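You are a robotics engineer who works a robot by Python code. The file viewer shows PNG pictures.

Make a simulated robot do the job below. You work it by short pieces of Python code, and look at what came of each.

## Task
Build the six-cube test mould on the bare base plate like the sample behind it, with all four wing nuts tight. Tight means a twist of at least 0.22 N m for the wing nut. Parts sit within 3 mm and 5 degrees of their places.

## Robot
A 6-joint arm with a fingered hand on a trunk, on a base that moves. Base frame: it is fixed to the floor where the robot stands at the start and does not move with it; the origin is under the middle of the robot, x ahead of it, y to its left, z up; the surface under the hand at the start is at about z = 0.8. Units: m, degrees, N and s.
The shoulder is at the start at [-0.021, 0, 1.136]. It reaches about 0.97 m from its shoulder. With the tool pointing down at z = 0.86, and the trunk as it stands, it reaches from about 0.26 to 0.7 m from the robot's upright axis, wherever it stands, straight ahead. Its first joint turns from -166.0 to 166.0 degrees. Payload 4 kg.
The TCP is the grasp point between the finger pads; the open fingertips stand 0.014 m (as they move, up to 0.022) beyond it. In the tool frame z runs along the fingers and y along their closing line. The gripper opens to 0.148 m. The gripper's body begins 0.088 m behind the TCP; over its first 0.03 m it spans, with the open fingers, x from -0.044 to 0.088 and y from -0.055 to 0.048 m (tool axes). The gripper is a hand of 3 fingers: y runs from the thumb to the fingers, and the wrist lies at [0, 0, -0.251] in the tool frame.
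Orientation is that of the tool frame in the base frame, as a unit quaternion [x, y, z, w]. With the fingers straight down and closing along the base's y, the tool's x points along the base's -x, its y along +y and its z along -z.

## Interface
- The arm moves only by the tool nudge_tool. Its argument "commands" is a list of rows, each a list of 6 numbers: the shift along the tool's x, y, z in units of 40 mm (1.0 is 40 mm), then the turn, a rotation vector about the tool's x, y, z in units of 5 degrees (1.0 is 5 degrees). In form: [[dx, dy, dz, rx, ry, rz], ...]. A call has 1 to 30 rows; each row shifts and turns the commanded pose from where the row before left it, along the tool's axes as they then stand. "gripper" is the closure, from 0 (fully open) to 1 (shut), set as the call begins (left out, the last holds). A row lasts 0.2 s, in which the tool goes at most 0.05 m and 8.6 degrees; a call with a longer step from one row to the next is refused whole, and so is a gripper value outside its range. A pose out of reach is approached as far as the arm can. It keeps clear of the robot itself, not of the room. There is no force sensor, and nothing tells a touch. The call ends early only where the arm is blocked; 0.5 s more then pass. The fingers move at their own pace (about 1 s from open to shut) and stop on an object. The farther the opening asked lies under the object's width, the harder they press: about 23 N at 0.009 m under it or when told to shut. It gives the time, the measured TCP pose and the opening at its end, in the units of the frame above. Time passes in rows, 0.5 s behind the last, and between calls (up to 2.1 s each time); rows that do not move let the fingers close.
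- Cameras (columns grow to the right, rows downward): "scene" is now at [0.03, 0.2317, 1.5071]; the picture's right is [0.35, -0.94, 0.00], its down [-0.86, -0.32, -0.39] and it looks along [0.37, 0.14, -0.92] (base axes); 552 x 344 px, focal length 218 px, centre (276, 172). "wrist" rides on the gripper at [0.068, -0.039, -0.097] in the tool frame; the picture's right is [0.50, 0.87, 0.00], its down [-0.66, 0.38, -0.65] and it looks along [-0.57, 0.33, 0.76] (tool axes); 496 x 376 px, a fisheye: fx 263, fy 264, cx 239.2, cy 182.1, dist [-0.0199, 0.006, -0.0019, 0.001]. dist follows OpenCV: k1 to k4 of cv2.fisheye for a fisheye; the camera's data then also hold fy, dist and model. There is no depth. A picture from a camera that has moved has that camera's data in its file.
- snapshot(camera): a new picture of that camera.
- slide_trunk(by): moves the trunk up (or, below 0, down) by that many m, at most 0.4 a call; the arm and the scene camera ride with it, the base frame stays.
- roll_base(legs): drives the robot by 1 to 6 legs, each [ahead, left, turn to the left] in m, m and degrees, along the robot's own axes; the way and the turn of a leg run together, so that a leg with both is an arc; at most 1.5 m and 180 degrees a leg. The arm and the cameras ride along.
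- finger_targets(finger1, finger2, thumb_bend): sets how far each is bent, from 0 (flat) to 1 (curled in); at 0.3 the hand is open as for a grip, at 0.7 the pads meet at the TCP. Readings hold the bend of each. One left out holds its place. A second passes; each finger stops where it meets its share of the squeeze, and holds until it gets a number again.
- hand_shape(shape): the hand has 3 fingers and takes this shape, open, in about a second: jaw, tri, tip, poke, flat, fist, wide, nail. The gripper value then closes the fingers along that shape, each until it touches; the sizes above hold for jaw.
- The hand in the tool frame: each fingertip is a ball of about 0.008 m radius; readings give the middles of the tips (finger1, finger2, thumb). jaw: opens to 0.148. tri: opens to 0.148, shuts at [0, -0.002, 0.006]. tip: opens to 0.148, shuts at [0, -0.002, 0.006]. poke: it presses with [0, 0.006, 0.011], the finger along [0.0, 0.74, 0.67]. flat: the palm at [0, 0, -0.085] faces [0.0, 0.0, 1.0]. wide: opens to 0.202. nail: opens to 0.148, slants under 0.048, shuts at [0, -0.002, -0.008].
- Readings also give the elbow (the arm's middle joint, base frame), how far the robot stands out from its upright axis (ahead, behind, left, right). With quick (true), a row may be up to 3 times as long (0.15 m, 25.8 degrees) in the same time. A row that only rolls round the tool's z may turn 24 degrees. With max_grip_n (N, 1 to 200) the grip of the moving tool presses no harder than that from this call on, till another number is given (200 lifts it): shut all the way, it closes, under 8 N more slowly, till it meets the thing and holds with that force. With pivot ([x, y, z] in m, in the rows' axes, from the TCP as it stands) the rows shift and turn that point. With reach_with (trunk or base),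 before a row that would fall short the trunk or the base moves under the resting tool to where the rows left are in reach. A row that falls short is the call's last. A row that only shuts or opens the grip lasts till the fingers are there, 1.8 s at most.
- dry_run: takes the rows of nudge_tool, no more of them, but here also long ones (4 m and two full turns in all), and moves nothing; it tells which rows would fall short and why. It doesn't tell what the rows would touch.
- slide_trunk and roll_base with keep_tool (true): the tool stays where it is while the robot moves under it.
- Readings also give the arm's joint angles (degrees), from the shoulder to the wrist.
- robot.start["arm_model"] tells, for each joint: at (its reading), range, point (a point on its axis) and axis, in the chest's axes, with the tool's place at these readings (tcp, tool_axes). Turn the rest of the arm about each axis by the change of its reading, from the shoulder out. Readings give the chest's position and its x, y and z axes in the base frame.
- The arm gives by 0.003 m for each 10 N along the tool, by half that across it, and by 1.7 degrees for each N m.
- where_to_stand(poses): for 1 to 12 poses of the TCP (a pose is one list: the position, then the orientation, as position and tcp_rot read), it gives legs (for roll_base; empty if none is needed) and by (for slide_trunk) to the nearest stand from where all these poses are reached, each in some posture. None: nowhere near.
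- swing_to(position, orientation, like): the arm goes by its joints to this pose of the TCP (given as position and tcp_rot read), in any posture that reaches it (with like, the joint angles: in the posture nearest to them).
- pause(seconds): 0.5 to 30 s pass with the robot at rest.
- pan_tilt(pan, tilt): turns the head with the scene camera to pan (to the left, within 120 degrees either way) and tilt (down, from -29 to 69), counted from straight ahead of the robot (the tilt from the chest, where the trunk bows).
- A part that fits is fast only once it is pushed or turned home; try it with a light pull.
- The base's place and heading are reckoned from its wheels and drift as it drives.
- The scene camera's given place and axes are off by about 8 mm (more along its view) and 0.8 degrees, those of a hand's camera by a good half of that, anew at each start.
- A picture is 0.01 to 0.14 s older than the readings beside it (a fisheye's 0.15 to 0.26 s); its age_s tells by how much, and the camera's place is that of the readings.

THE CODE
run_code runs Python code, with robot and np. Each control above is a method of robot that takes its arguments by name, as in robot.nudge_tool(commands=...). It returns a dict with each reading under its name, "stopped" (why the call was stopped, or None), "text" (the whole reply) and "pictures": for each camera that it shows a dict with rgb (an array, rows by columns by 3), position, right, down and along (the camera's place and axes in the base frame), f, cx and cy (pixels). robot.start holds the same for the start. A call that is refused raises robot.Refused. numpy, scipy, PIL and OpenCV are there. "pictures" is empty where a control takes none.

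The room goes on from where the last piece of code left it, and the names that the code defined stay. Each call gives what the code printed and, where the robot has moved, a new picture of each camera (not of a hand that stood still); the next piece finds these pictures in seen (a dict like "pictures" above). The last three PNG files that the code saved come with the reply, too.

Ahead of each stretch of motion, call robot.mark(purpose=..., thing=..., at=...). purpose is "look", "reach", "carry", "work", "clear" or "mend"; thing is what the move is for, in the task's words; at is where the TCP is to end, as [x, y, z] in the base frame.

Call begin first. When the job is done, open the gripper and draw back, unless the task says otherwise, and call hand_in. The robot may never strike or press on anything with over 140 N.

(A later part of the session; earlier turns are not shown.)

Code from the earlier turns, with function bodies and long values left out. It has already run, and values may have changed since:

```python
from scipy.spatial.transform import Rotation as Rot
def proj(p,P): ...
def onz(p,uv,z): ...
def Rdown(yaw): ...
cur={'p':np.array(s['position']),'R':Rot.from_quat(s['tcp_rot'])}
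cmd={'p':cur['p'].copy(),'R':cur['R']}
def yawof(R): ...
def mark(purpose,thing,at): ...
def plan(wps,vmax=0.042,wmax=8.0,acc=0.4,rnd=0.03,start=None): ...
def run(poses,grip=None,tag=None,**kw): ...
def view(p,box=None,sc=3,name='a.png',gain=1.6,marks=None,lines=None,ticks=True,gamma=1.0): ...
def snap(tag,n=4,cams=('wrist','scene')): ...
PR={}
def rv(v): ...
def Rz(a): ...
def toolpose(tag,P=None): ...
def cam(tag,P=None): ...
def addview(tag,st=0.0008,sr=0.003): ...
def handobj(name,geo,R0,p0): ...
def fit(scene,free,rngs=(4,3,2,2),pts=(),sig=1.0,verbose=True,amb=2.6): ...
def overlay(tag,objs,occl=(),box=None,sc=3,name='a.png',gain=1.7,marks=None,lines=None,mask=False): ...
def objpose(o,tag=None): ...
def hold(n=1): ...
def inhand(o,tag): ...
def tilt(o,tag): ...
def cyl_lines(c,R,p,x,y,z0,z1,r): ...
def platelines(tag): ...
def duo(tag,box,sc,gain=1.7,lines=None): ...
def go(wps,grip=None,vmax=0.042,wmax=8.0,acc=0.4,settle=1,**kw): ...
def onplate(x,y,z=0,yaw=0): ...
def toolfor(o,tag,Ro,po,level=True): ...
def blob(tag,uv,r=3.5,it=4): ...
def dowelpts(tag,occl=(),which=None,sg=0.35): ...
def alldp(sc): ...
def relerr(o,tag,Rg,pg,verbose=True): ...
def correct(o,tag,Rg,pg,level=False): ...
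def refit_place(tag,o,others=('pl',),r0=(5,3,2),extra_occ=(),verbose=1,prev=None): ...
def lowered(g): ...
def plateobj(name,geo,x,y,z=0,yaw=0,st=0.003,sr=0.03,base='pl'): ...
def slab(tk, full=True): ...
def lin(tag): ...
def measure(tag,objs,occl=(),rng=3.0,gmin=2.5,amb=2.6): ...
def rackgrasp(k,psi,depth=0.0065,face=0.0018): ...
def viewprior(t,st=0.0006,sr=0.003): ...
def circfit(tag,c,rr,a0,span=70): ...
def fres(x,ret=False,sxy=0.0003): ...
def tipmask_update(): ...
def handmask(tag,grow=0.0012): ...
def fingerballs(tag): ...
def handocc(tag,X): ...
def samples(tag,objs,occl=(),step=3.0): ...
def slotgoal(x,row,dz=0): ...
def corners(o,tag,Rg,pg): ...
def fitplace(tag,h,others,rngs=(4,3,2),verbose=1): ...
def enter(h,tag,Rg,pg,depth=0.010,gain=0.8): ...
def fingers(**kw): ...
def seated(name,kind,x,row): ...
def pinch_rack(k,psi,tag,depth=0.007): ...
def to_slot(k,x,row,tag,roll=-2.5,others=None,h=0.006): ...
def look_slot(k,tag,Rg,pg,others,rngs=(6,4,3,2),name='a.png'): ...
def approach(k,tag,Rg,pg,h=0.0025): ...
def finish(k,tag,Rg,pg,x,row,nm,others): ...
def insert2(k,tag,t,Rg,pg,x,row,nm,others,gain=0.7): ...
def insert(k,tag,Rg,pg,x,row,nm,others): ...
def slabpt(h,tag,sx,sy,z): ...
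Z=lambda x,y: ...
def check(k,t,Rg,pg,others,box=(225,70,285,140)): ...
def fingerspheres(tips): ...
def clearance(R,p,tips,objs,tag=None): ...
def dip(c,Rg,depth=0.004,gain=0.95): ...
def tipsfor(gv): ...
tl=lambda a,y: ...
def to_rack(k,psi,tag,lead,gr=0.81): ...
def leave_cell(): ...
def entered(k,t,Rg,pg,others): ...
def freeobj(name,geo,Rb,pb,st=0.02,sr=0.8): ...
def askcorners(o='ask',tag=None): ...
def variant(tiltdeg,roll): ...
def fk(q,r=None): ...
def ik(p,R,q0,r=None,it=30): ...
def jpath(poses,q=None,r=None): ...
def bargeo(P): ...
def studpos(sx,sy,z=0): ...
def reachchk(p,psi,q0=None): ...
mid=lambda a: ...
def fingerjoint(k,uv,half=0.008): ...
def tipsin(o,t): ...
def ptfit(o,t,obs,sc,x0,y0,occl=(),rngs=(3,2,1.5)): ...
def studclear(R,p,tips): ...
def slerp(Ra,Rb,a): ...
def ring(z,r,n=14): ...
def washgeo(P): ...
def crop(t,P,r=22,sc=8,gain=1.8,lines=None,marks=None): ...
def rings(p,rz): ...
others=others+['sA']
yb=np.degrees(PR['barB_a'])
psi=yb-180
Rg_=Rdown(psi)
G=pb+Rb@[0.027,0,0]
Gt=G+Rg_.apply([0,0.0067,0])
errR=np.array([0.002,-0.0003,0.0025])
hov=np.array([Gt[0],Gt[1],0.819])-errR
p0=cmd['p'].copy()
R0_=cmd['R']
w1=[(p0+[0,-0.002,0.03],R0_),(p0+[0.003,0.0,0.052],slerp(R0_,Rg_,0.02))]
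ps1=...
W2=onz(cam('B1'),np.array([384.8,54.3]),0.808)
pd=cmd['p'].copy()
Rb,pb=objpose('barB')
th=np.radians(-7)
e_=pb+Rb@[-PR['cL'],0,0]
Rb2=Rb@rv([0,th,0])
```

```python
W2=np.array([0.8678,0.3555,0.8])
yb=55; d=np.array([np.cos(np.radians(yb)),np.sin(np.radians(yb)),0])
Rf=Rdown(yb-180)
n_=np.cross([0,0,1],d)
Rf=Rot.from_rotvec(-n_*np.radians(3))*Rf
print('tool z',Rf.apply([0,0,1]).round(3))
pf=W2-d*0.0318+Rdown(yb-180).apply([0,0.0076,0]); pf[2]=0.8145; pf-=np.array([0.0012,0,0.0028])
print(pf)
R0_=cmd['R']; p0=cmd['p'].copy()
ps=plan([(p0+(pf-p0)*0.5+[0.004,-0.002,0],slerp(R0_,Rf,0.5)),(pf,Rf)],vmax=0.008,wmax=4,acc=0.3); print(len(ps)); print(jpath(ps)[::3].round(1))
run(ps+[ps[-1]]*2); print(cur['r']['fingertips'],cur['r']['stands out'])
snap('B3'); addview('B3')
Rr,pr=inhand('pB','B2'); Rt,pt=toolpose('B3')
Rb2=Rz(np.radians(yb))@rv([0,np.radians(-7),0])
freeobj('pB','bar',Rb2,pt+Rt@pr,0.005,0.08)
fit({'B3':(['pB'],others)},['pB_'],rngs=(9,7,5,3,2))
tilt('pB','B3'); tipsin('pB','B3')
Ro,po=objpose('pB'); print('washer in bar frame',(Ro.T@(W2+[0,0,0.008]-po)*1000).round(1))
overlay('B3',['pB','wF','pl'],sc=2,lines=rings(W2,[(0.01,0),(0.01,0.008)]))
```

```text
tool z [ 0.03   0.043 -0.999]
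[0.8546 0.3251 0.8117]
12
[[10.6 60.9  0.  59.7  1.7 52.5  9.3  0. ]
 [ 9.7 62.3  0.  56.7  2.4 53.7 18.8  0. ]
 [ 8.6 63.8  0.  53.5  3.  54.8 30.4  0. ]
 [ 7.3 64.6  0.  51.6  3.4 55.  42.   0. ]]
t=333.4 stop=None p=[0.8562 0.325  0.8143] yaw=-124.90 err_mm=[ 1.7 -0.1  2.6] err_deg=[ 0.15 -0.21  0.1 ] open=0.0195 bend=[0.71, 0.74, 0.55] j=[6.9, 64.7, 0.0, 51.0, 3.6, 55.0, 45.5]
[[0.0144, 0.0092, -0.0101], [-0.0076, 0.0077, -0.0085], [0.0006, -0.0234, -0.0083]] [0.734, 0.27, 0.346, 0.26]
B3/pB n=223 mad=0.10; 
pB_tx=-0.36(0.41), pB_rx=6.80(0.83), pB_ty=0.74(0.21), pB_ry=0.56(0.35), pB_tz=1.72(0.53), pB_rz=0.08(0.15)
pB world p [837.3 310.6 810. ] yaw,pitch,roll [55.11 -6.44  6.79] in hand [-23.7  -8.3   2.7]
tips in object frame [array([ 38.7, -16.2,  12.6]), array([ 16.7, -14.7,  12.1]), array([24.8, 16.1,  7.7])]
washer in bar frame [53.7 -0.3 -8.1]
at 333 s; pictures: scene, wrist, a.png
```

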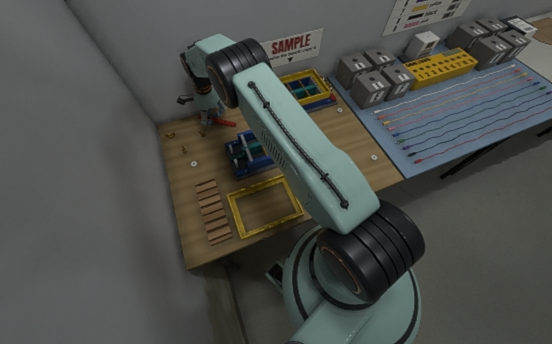

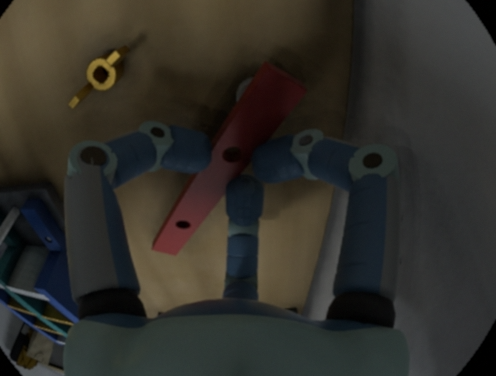

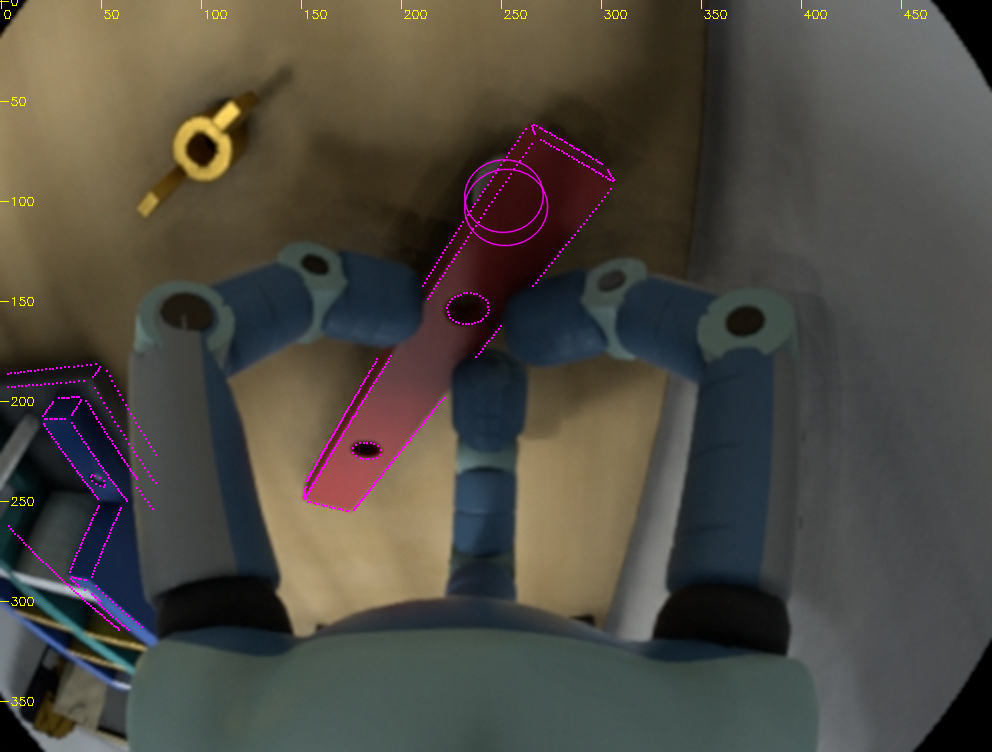

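```python
go([(cmd['p']+[0,0,-0.0072],cmd['R'])],vmax=0.004,settle=1)
mid=np.array([0.8373,0.3106,0.805])
# hand leans 3.7 deg with the bar and 2.5 deg finger side down
Ry=Rdown(yb-180); fy=Ry.apply([0,1,0])
Rm=Rot.from_rotvec(np.cross([0,0,1],fy)*np.radians(2.5))*Rot.from_rotvec(-n_*np.radians(3.7))*Ry
print('finger dir',Rm.apply([0,1,0]).round(3),'z',Rm.apply([0,0,1]).round(3))
pm=mid-Rm.apply([0,-0.004,0.012]); print(pm)
errR=np.array([0.0016,-0.0002,0.0026])
hov=pm-errR-Rm.apply([0,0,0.017])
mark('reach','second red clamp bar',pm)
ps=hold(4)+plan([(cmd['p']+[-0.002,-0.003,0.016],cmd['R']),(hov,Rm)],vmax=0.012,acc=0.5)
run(ps,grip=0.76)
fingers(finger1=0.60,finger2=0.60,thumb_bend=0.575)
run(hold(3)); print(cur['r']['fingertips'])
snap('B4'); addview('B4')
Rb2=Rz(np.radians(yb))@rv([0,np.radians(-3.7),0])
freeobj('pB','bar',Rb2,mid,0.004,0.03)
fit({'B4':(['pB'],others)},['pB_'],rngs=(7,5,3,2))
tilt('pB','B4'); tipsin('pB','B4')
overlay('B4',['pB','wF','pl'],sc=2,lines=rings(W2,[(0.01,0),(0.01,0.008)]))
```

```text
t=334.6 stop=None p=[0.8552 0.3243 0.8079] yaw=-124.90 err_mm=[ 0.6 -0.8  3.4] err_deg=[ 0.19 -0.31  0.1 ] open=0.0201 bend=[0.72, 0.74, 0.55] j=[6.9, 65.2, 0.0, 51.0, 3.6, 54.4, 45.4]
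finger dir [ 0.818 -0.573 -0.044] z [ 0.001  0.078 -0.997]
[0.8406 0.3074 0.8168]
t=337.2 stop=None p=[0.8415 0.3043 0.8333] yaw=-124.92 err_mm=[ 2.6 -1.9  2.2] err_deg=[-0.06 -0.16  0.08] open=0.0348 bend=[0.65, 0.65, 0.54] j=[9.1, 60.2, 0.0, 57.4, 6.6, 54.7, 41.6]
t=338.4 stop=None p=[0.8415 0.3046 0.8331] yaw=-124.92 err_mm=[ 2.5 -1.7  2. ] err_deg=[-0.21 -0.09  0.08] open=0.0194 bend=[0.68, 0.69, 0.57] j=[9.0, 60.3, 0.0, 57.3, 6.6, 54.8, 41.6]
[[0.016, 0.0093, -0.0049], [-0.0161, 0.0087, -0.0056], [0.0001, -0.0202, -0.0063]]
t=339.5 stop=None p=[0.8416 0.3046 0.8331] yaw=-124.92 err_mm=[ 2.6 -1.6  2. ] err_deg=[-0.21 -0.09  0.08] open=0.0203 bend=[0.65, 0.66, 0.58] j=[9.0, 60.3, 0.0, 57.3, 6.6, 54.8, 41.6]
[[0.0173, 0.0097, 0.0008], [-0.0169, 0.0097, 0.0002], [-0.0005, -0.0207, -0.0051]]
B4/pB n=206 mad=0.24; 
pB_tx=-1.18(0.17), pB_rx=0.05(1.52), pB_ty=-0.18(0.30), pB_ry=0.18(0.63), pB_tz=0.07(0.76), pB_rz=0.13(0.25)
pB world p [836.8 309.5 805. ] yaw,pitch,roll [55.13 -3.52  0.04] in hand [-2.1 -5.5 27.8]
tips in object frame [array([ 19.2, -16.3,  26.4]), array([-15. , -16.2,  26.9]), array([ 1.5, 13.9, 33.5])]
at 339 s; pictures: scene, wrist, a.png
```

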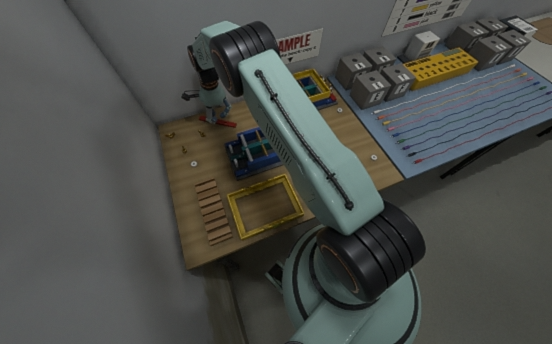

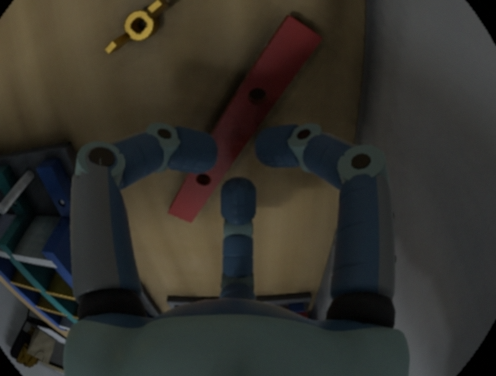

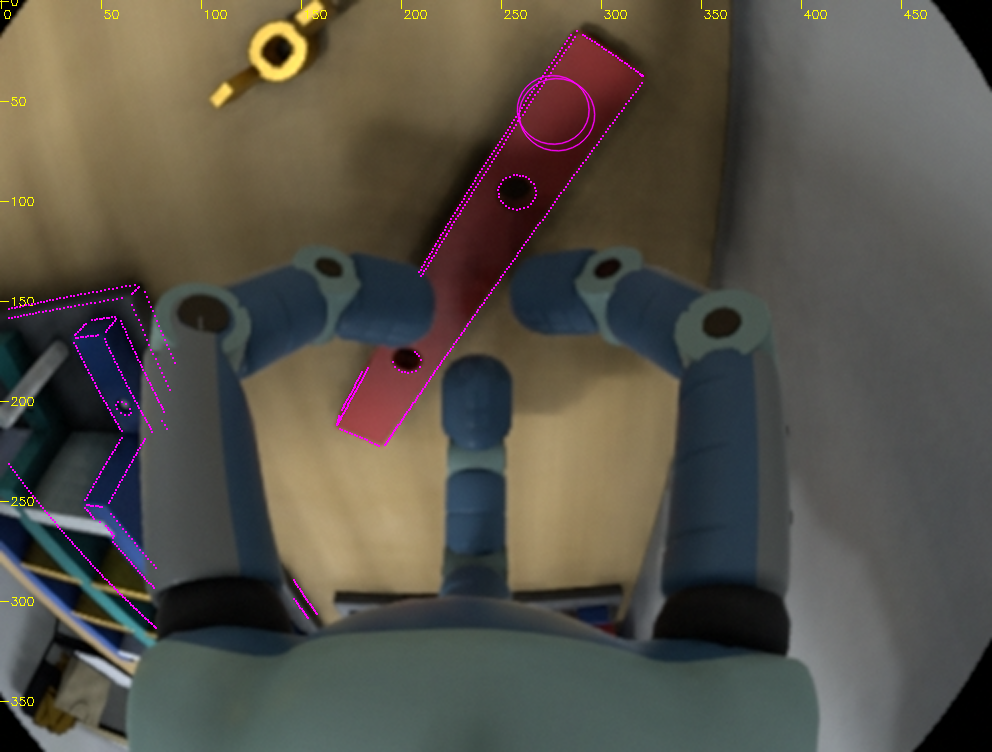

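```python
fingers(finger1=0.60,finger2=0.60,thumb_bend=0.575)
```

```text
t=340.8 stop=None p=[0.8415 0.3047 0.8331] yaw=-124.92 err_mm=[ 2.6 -1.6  2. ] err_deg=[-0.21 -0.09  0.08] open=0.0331 bend=[0.6, 0.6, 0.57] j=[9.0, 60.3, 0.0, 57.3, 6.6, 54.8, 41.6]
[[0.0228, 0.013, 0.006], [-0.0236, 0.0135, 0.0065], [-0.0002, -0.0298, 0.0038]]
at 341 s; pictures: scene, wrist
```

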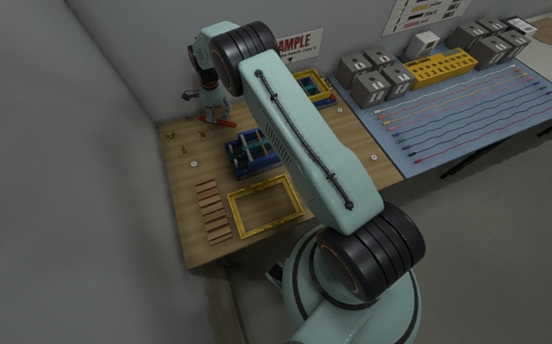

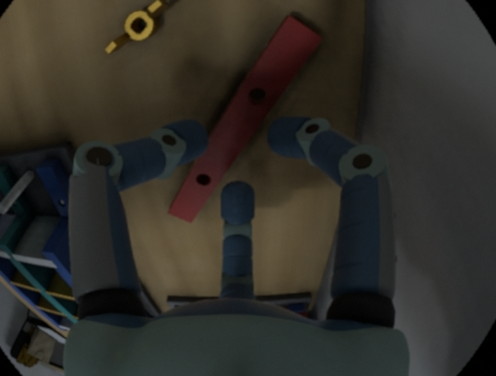

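```python
pd=cmd['p']+cmd['R'].apply([-0.0015,0.0004,0.0175]); print(pd)
go([(pd,cmd['R'])],vmax=0.006,settle=1,max_grip_n=16); print(cur['r']['fingertips'])
snap('B5'); addview('B5')
fit({'B5':(['pB'],others)},['pB_'],rngs=(5,3,2))
tilt('pB','B5'); tipsin('pB','B5')
overlay('B5',['pB'],sc=2)
```

```text
[0.8384 0.3062 0.8136]
t=342.5 stop=None p=[0.8397 0.304  0.8163] yaw=-124.92 err_mm=[ 1.3 -2.2  2.7] err_deg=[-0.02 -0.26  0.08] open=0.0358 bend=[0.6, 0.6, 0.57] j=[9.0, 61.6, 0.0, 57.3, 6.6, 53.4, 41.5]
[[0.0228, 0.013, 0.006], [-0.0218, 0.0136, 0.0063], [-0.0003, -0.0324, 0.0055]]
B5/pB n=274 mad=0.21; 
pB_tx=-0.77(0.13), pB_rx=0.34(0.96), pB_ty=0.22(0.18), pB_ry=0.67(0.37), pB_tz=1.25(0.41), pB_rz=0.09(0.12)
pB world p [836.6 310.  806.2] yaw,pitch,roll [55.09 -3.03  0.33] in hand [ 0.3 -5.2 12.4]
tips in object frame [array([ 22.4, -18.4,   6. ]), array([-22.2, -18.9,   5.2]), array([-0.6, 27. ,  7.8])]
at 342 s; pictures: scene, wrist, a.png
```

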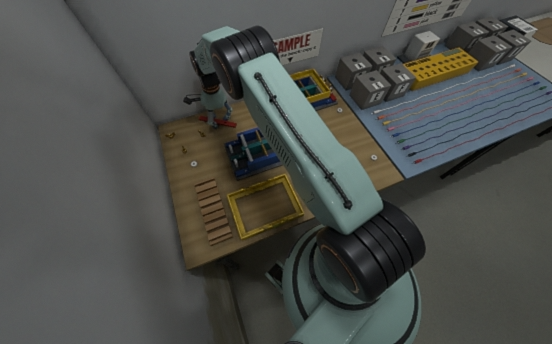

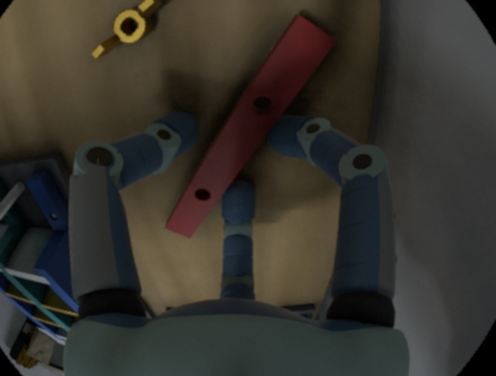

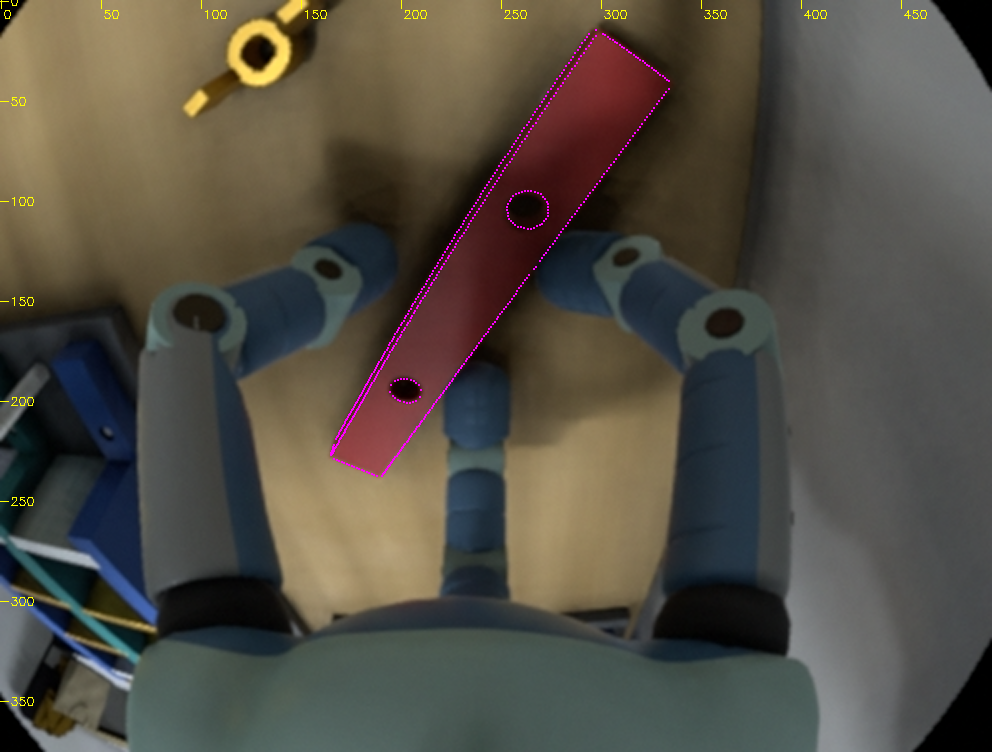

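```python
fingers(thumb_bend=0.72)
run(hold(2)); print(cur['r']['fingertips'])
snap('B6'); addview('B6')
Rr,pr=inhand('pB','B5'); handobj('hB','bar',Rr,pr+[0,0.0035,0])
fit({'B6':(['hB'],others)},['hB_'],rngs=(6,4,3,2))
tilt('hB','B6'); tipsin('hB','B6')
overlay('B6',['hB'],sc=2)
```

```text
t=343.8 stop=None p=[0.8384 0.3055 0.8172] yaw=-125.07 err_mm=[-0.  -0.7  3.6] err_deg=[-0.1  -0.04 -0.07] open=0.0241 bend=[0.59, 0.59, 0.69] j=[9.0, 61.6, 0.0, 57.3, 6.6, 53.5, 41.6]
[[0.023, 0.0167, 0.0069], [-0.0236, 0.015, 0.0058], [-0.0003, -0.0161, 0.0092]]
t=344.4 stop=None p=[0.8397 0.3048 0.8177] yaw=-125.08 err_mm=[ 1.3 -1.3  4.1] err_deg=[-0.02 -0.26 -0.08] open=0.0240 bend=[0.59, 0.59, 0.69] j=[9.0, 61.6, 0.0, 57.2, 6.6, 53.5, 41.6]
[[0.0227, 0.0155, 0.007], [-0.0226, 0.0151, 0.0071], [-0.0003, -0.0161, 0.0092]]
B6/hB n=212 mad=0.18; 
hB_tx=-0.05(0.16), hB_rx=-0.17(1.02), hB_ty=-0.47(0.22), hB_ry=0.08(0.45), hB_tz=13.13(0.49), hB_rz=0.81(0.15)
hB world p [840.3 306.7 804.8] yaw,pitch,roll [54.23 -3.13  0.25] in hand [-0.  -0.5 13.1]
tips in object frame [array([ 22.9, -15.9,   5.8]), array([-22.4, -16.1,   5.2]), array([-0.5, 15.5,  4.5])]
at 344 s; pictures: scene, wrist, a.png
```

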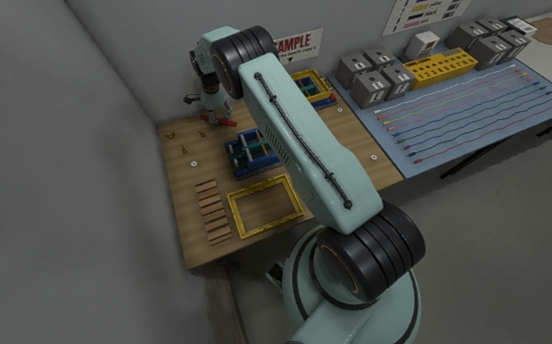

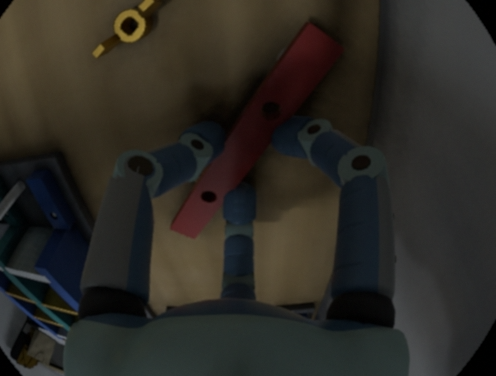

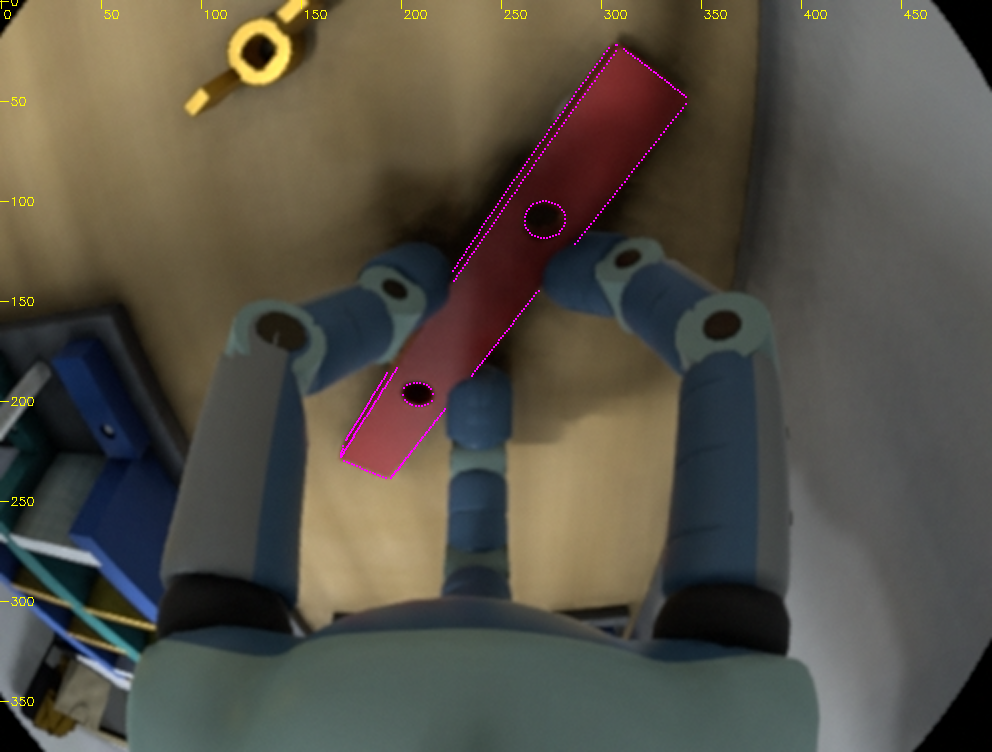

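```python
gL=onplate(-PR['sx'],0,PR['hf'],90)
mark('carry','second red clamp bar',gL[1]+[0,0,0.012])
go([(cmd['p']+[-0.003,0,0.028],cmd['R'])],vmax=0.008,acc=0.4,settle=2); print(cur['r']['fingertips'])
snap('B7'); addview('B7')
fit({'B7':(['hB'],others)},['hB_'],rngs=(4,3,2))
tilt('hB','B7'); tipsin('hB','B7')
pt,Rt=toolfor('hB','B7',*gL); print(pt,Rt.as_euler('ZYX',degrees=True),yawof(Rt))
tips=cur['r']['fingertips']
c=clearance(Rt.as_matrix(),pt,tips,others); print({k:v for k,v in c.items() if v<15}); print(studclear(Rt.as_matrix(),pt,tips))
overlay('B7',['hB'],sc=2,lines=rings(W2,[(0.01,0),(0.01,0.008)]))
```

```text
t=346.1 stop=None p=[0.8373 0.3049 0.8441] yaw=-125.07 err_mm=[ 1.9 -1.3  2.5] err_deg=[ 0.01 -0.   -0.07] open=0.0237 bend=[0.59, 0.59, 0.69] j=[9.0, 58.4, 0.0, 59.3, 6.6, 54.7, 41.7]
[[0.0231, 0.0136, 0.0073], [-0.0226, 0.0151, 0.0071], [-0.0002, -0.0166, 0.0091]]
B7/hB n=226 mad=0.14; 
hB_tx=-0.09(0.18), hB_rx=-1.52(1.30), hB_ty=-0.80(0.20), hB_ry=0.52(0.42), hB_tz=13.47(0.47), hB_rz=-0.62(0.14)
hB world p [837.3 309.3 830. ] yaw,pitch,roll [55.65 -3.61 -1.12] in hand [-0.1 -0.8 13.5]
tips in object frame [array([ 23. , -15. ,   5.3]), array([-22.7, -16. ,   5.4]), array([ 0.1, 15.5,  5.3])]
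[0.6344 0.2995 0.835 ] [  -1.8164   -0.1024 -176.5179] 178.189801456453
{('wN', 1): np.float64(7.7), ('wM', 0): np.float64(7.1), ('wM', 1): np.float64(7.5), ('wM', 2): np.float64(-1.7), ('wF', 0): np.float64(8.9), ('sN0', 1): np.float64(9.7), ('sF0', 0): np.float64(10.7)}
{(0, -1, 1): np.float64(6.6), (1, -1, -1): np.float64(7.4)}
at 346 s; pictures: scene, wrist, a.png
```

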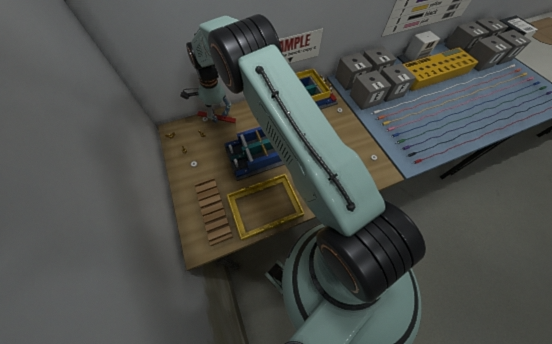

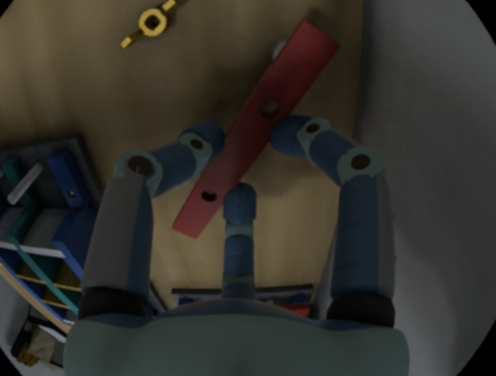

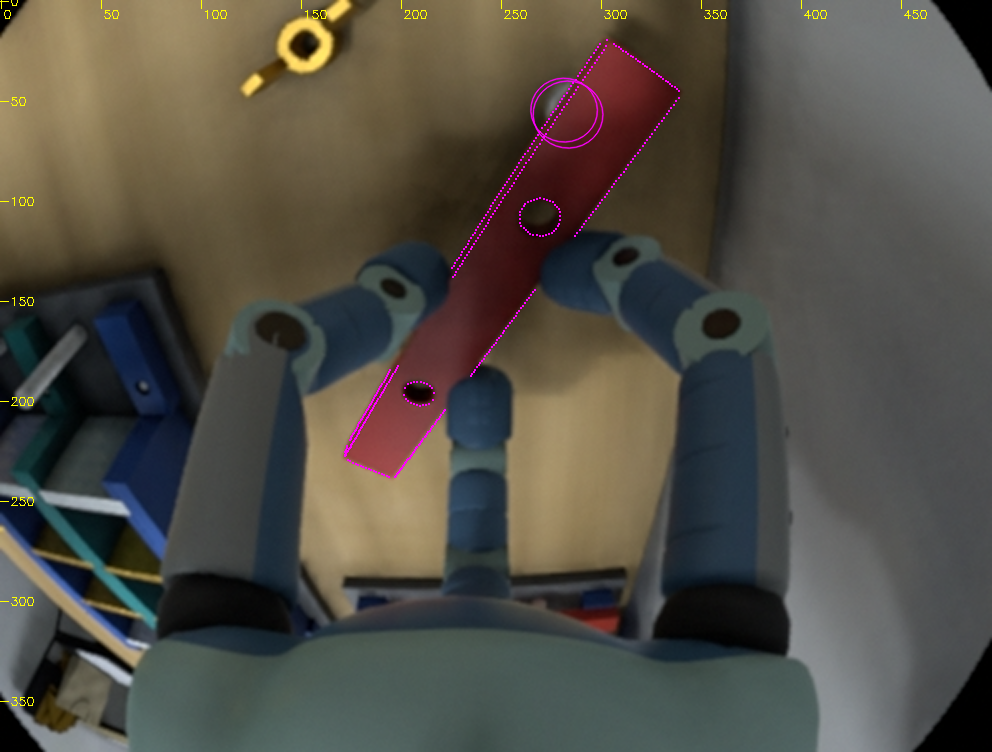

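```python
err=np.array([0.0012,-0.0005,0.0022])
pa=pt-err+[0,0,0.040]
R0_=cmd['R']
w=[(np.array([0.825,0.306,0.872]),slerp(R0_,Rt,0.08)),(np.array([0.79,0.306,0.889]),slerp(R0_,Rt,0.35)),(np.array([0.72,0.304,0.890]),slerp(R0_,Rt,0.8)),(np.array([pa[0]+0.015,pa[1],0.886]),Rt),(pa+[0,0,0.006],Rt),(pa,Rt)]
ps=plan(w,vmax=0.018,wmax=5.5,acc=0.25); print(len(ps)); print(jpath(ps)[::4].round(1))
run(ps+[ps[-1]]*2)
snap('B8'); addview('B8')
fit({'B8':(['hB','wN','wM','wF','pl'],others)},['hB_','B8_'])
tilt('hB','B8'); tipsin('hB','B8'); relerr('hB','B8',*gL)
PR['sr']=0.0038
overlay('B8',['hB'],sc=3,box=(100,0,430,330),lines=platelines('B8'))
```

```text
18
[[  9.   57.9   0.   60.2   6.7  54.4  42.3   0. ]
 [  8.5  49.7   0.   70.8   6.6  51.8  55.3   0. ]
 [  7.4  41.5   0.   86.5   6.6  44.2  76.9   0. ]
 [  6.1  34.6   0.  101.6   7.1  36.   93.4   0. ]
 [  4.7  30.8   0.  112.7   8.1  28.7  99.4   0. ]]
t=350.2 stop=None p=[0.6348 0.2997 0.8753] yaw=178.18 err_mm=[ 1.7 -0.3  2.5] err_deg=[-0.12  0.27  0.01] open=0.0235 bend=[0.6, 0.59, 0.69] j=[4.8, 31.4, 0.0, 112.1, 8.1, 29.0, 99.3]
B8/hB n=217 mad=0.21; B8/wN n=60 mad=0.11; B8/wM n=109 mad=0.47; B8/wF n=232 mad=0.26; B8/pl n=168 mad=0.63; 
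hB_tx=0.44(0.13), hB_rx=-0.75(2.04), hB_ty=-1.15(0.34), hB_ry=0.66(0.61), hB_tz=13.04(0.68), hB_rz=-0.82(0.26), B8_tx=-0.84(0.14), B8_ty=-0.16(0.18), B8_tz=0.94(0.25), B8_rx=-0.01(0.09), B8_ry=-0.01(0.10), B8_rz=-0.06(0.05)
hB world p [636.6 302.3 862. ] yaw,pitch,roll [-0.89 -0.    0.73] in hand [ 0.4 -1.2 13. ]
tips in object frame [array([ 22.4, -15.4,   5. ]), array([-23.3, -16.1,   5.2]), array([-0.4, 15.3,  4.7])]
off goal (mm) [ 2.2   1.18 40.43] yaw,pitch,roll [ 0.2  -0.    0.73] | in hand [ 0.4 -1.2 13. ]
at 350 s; pictures: scene, wrist, a.png
```

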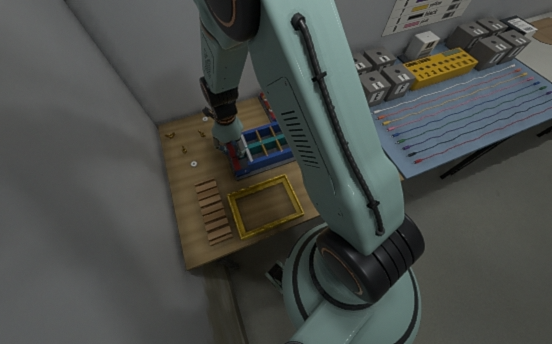

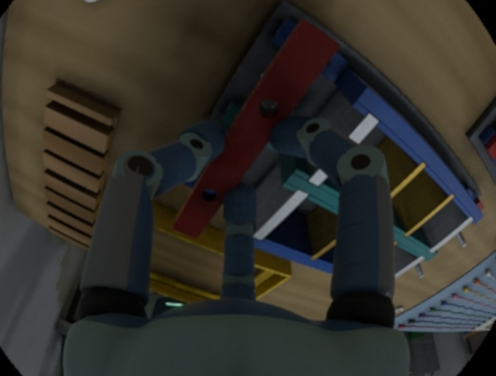

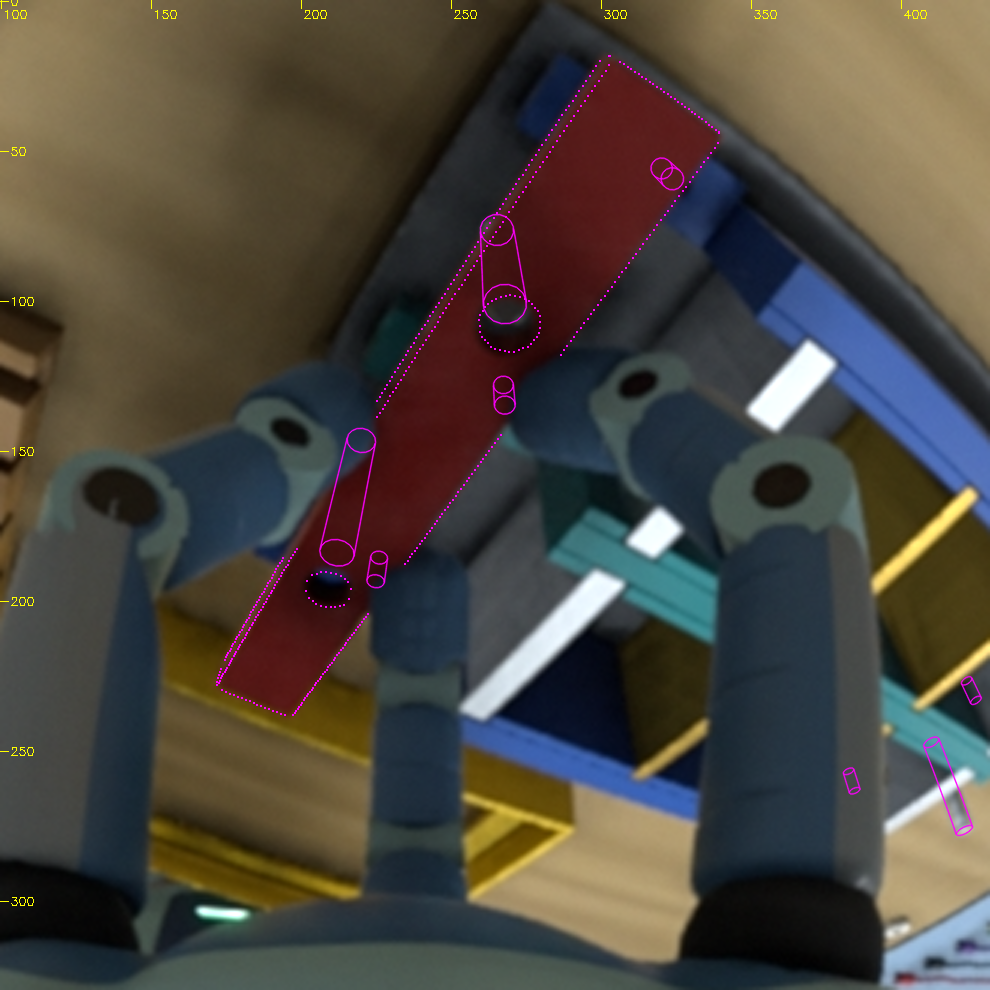

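```python
pc=cmd['p']+[-0.0017,-0.0010,-0.0048]
go([(pc,cmd['R'])],vmax=0.004,settle=2)
snap('B9'); addview('B9')
fit({'B9':(['hB','wN','wM','wF','pl'],others)},['hB_','B9_'])
tilt('hB','B9'); relerr('hB','B9',*gL)
c=cam('B9'); Ro,po=objpose('hB','B9')
for s in(-1,1): print([proj(c,po+Ro@[s*PR['cx'],0,z]).round(1) for z in (0.008,0,0.8557-po[2])], proj(c,studpos(-1,s,0.046)).round(1))
overlay('B9',['hB'],sc=4,box=(150,0,380,250),lines=platelines('B9'))
view(c,box=(248,85,290,125),sc=20,name='b.png',gain=4.0)
```

```text
t=351.3 stop=None p=[0.6324 0.2979 0.8704] yaw=178.18 err_mm=[ 0.9 -1.1  2.4] err_deg=[-0.11  0.39  0.01] open=0.0235 bend=[0.6, 0.59, 0.69] j=[4.9, 31.6, 0.0, 112.7, 8.3, 28.2, 98.9]
B9/hB n=210 mad=0.26; B9/wN n=58 mad=0.17; B9/wM n=116 mad=0.42; B9/wF n=255 mad=0.29; B9/pl n=152 mad=0.50; 
hB_tx=0.39(0.18), hB_rx=-0.53(2.20), hB_ty=-1.50(0.37), hB_ry=1.34(0.59), hB_tz=12.34(0.70), hB_rz=-1.12(0.27), B9_tx=-1.72(0.11), B9_ty=-0.15(0.18), B9_tz=0.82(0.23), B9_rx=0.03(0.09), B9_ry=-0.09(0.09), B9_rz=-0.12(0.05)
hB world p [633.9 301.3 858.5] yaw,pitch,roll [-0.54 -0.73  0.94] in hand [ 0.4 -1.5 12.3]
off goal (mm) [-0.45  0.14 36.89] yaw,pitch,roll [ 0.55 -0.73  0.94] | in hand [ 0.4 -1.5 12.3]
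[array([208.4, 196.5]), array([210.1, 187.6]), array([210.7, 184.7])] [210.7 184.6]
[array([268.5, 108.1]), array([267.7, 101.4]), array([267.5,  99.3])] [268.7  98.8]
at 351 s; pictures: scene, wrist, a.png, b.png
```

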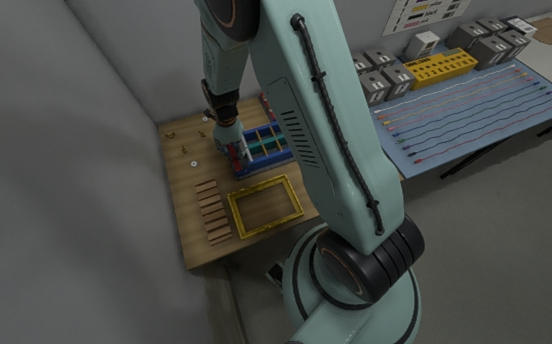

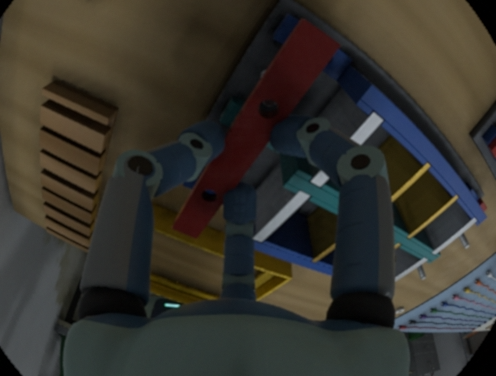

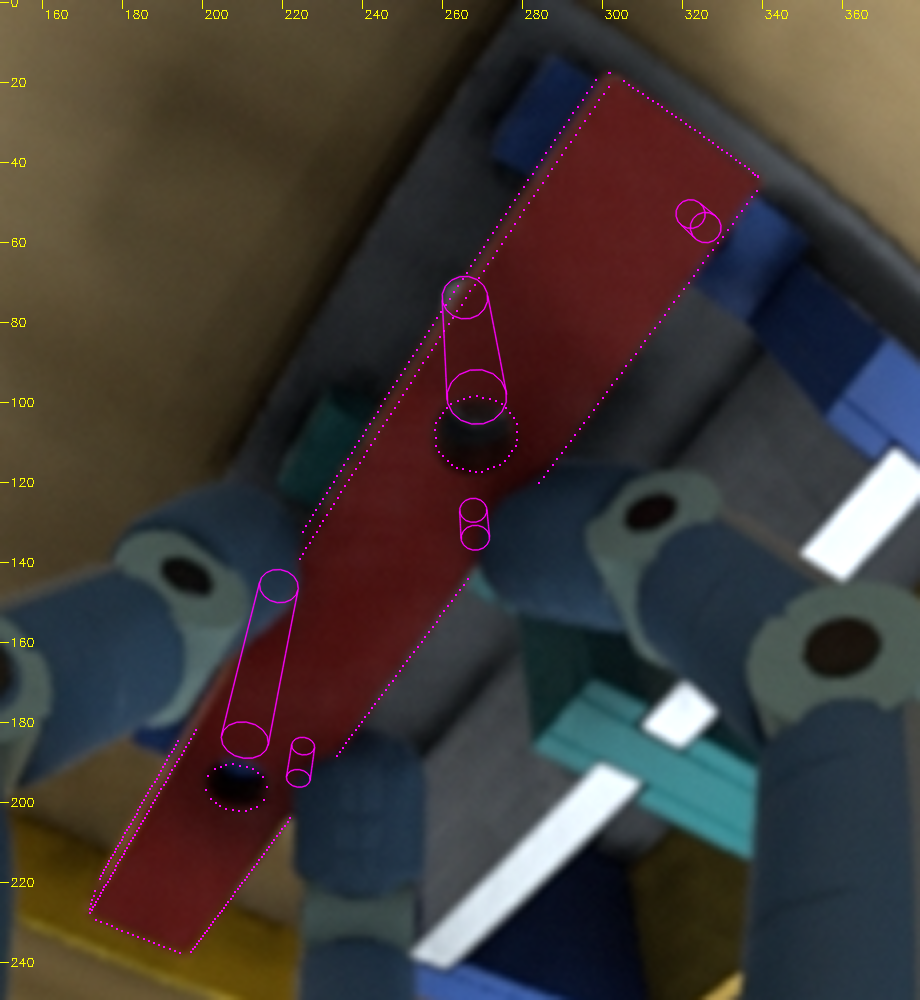

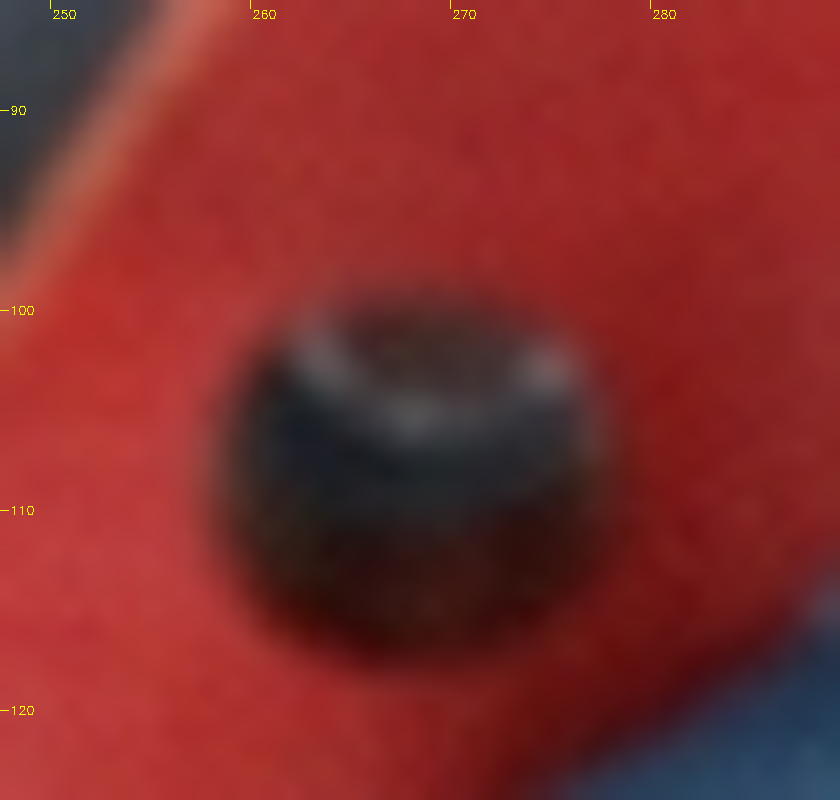

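```python
p1=cmd['p']+[0.0005,0,-0.001]; R1=Rot.from_euler('z',-0.3,degrees=True)*cmd['R']
go([(p1,R1),(p1+[0,0,-0.008],R1)],vmax=0.0025,settle=2)
snap('B10'); addview('B10')
fit({'B10':(['hB','wN','wM','wF','pl'],others)},['hB_','B10_'])
tilt('hB','B10'); relerr('hB','B10',*gL)
view(cam('B10'),box=(150,0,380,250),sc=4,name='b.png',gain=2.5)
```

```text
t=353.0 stop=None p=[0.6334 0.2985 0.8608] yaw=177.72 err_mm=[ 1.5 -0.5  1.8] err_deg=[-0.12  0.29 -0.15] open=0.0235 bend=[0.6, 0.59, 0.69] j=[4.9, 32.9, 0.0, 112.5, 8.6, 27.1, 99.1]
B10/hB n=237 mad=0.36; B10/wN n=61 mad=0.12; B10/wM n=135 mad=0.51; B10/wF n=264 mad=0.30; B10/pl n=159 mad=0.72; 
hB_tx=0.39(0.16), hB_rx=-9.53(0.91), hB_ty=-1.19(0.16), hB_ry=1.74(0.41), hB_tz=11.38(0.42), hB_rz=-1.22(0.12), B10_tx=-0.12(0.12), B10_ty=-0.30(0.15), B10_tz=1.61(0.21), B10_rx=0.02(0.08), B10_ry=-0.04(0.09), B10_rz=-0.11(0.05)
hB world p [634.2 300.9 849.9] yaw,pitch,roll [-0.97 -0.95 -8.11] in hand [ 0.4 -1.2 11.4]
off goal (mm) [-0.1  -0.19 28.28] yaw,pitch,roll [ 0.12 -0.95 -8.11] | in hand [ 0.4 -1.2 11.4]
at 353 s; pictures: scene, wrist, b.png
```

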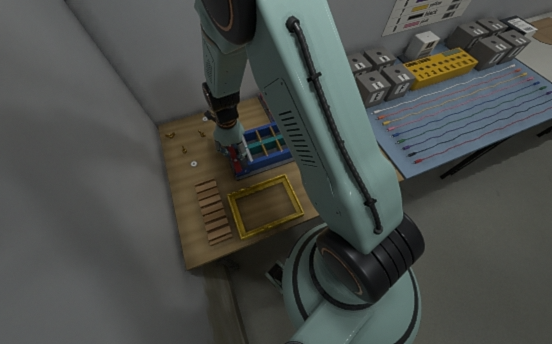

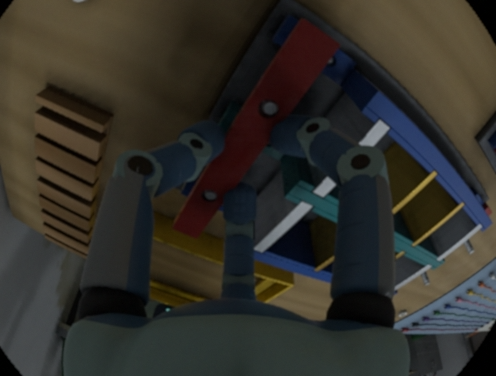

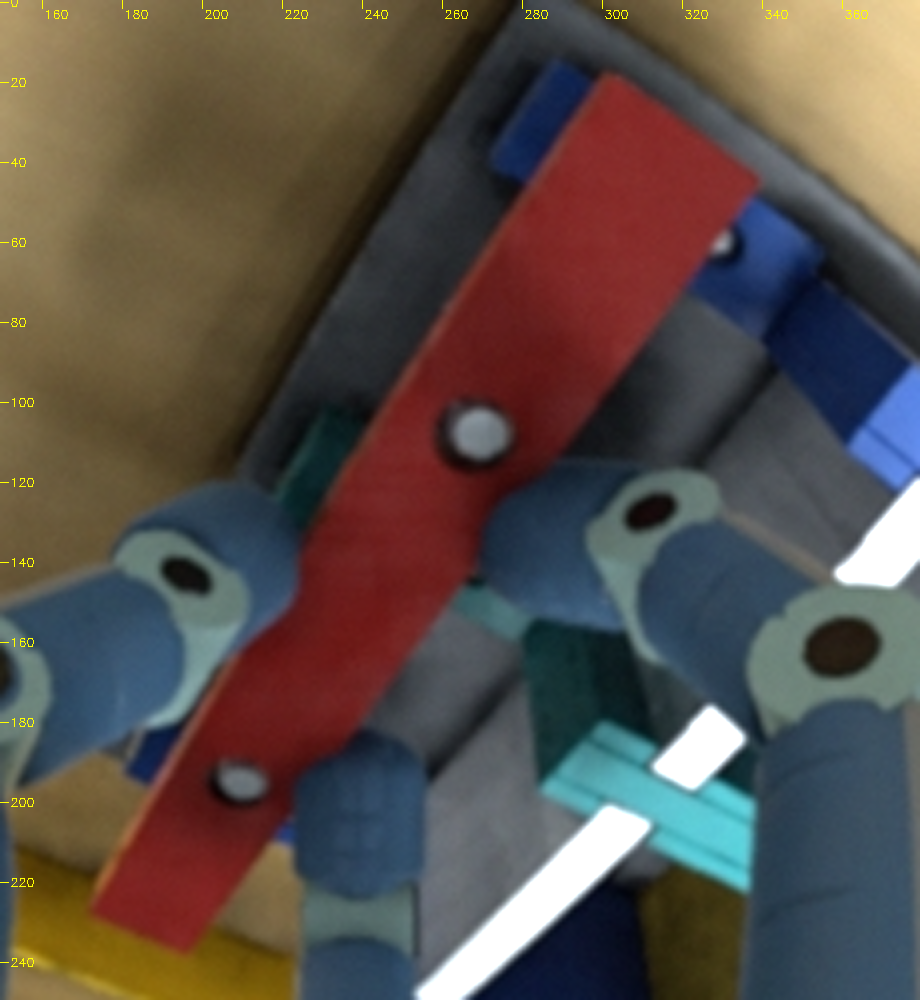

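```python
p1=cmd['p'].copy(); p1[2]=0.8332; p1+=[-0.0003,0.0005,0]
go([(p1,cmd['R'])],vmax=0.006,settle=0)
mark('clear','second red clamp bar',cmd['p']+[0,0,0.06])
fingers(thumb_bend=0.60,finger1=0.585,finger2=0.585)
snap('B11'); addview('B11')
plateobj('sB','bar',-PR['sx'],0,PR['hf'],90,st=0.001,sr=0.01)
fit({'B11':(['sB','wN','wM','wF','pl'],others)},['sB_','B11_'])
overlay('B11',['sB'],sc=4,box=(150,0,380,250),lines=platelines('B11'),gain=2.3)
```

```text
t=354.5 stop=None p=[0.6339 0.2986 0.8355] yaw=177.72 err_mm=[ 2.2 -0.9  2.3] err_deg=[-0.12  0.29 -0.15] open=0.0235 bend=[0.6, 0.59, 0.69] j=[4.7, 36.2, 0.0, 112.2, 9.5, 24.2, 98.2]
t=355.7 stop=None p=[0.6318 0.2988 0.8337] yaw=177.72 err_mm=[ 0.1 -0.7  0.5] err_deg=[-0.12  0.29 -0.15] open=0.0361 bend=[0.59, 0.58, 0.6] j=[4.7, 36.3, 0.0, 112.2, 9.5, 24.1, 98.1]
[[0.0242, 0.0153, 0.0058], [-0.0259, 0.0165, 0.0057], [0.0, -0.0297, 0.0067]]
B11/sB n=213 mad=0.23; B11/wN n=88 mad=0.35; B11/wM n=181 mad=0.44; B11/wF n=260 mad=0.35; B11/pl n=214 mad=0.47; 
B11_tx=0.16(0.09), B11_ty=0.40(0.12), B11_tz=1.60(0.16), B11_rx=-0.00(0.07), B11_ry=-0.12(0.07), B11_rz=-0.12(0.05), sB_tx=-0.34(0.20), sB_rx=-0.34(0.40), sB_ty=-0.35(0.18), sB_ry=-0.09(0.56), sB_tz=-0.13(0.49), sB_rz=-0.14(0.19)
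at 356 s; pictures: scene, wrist, a.png
```

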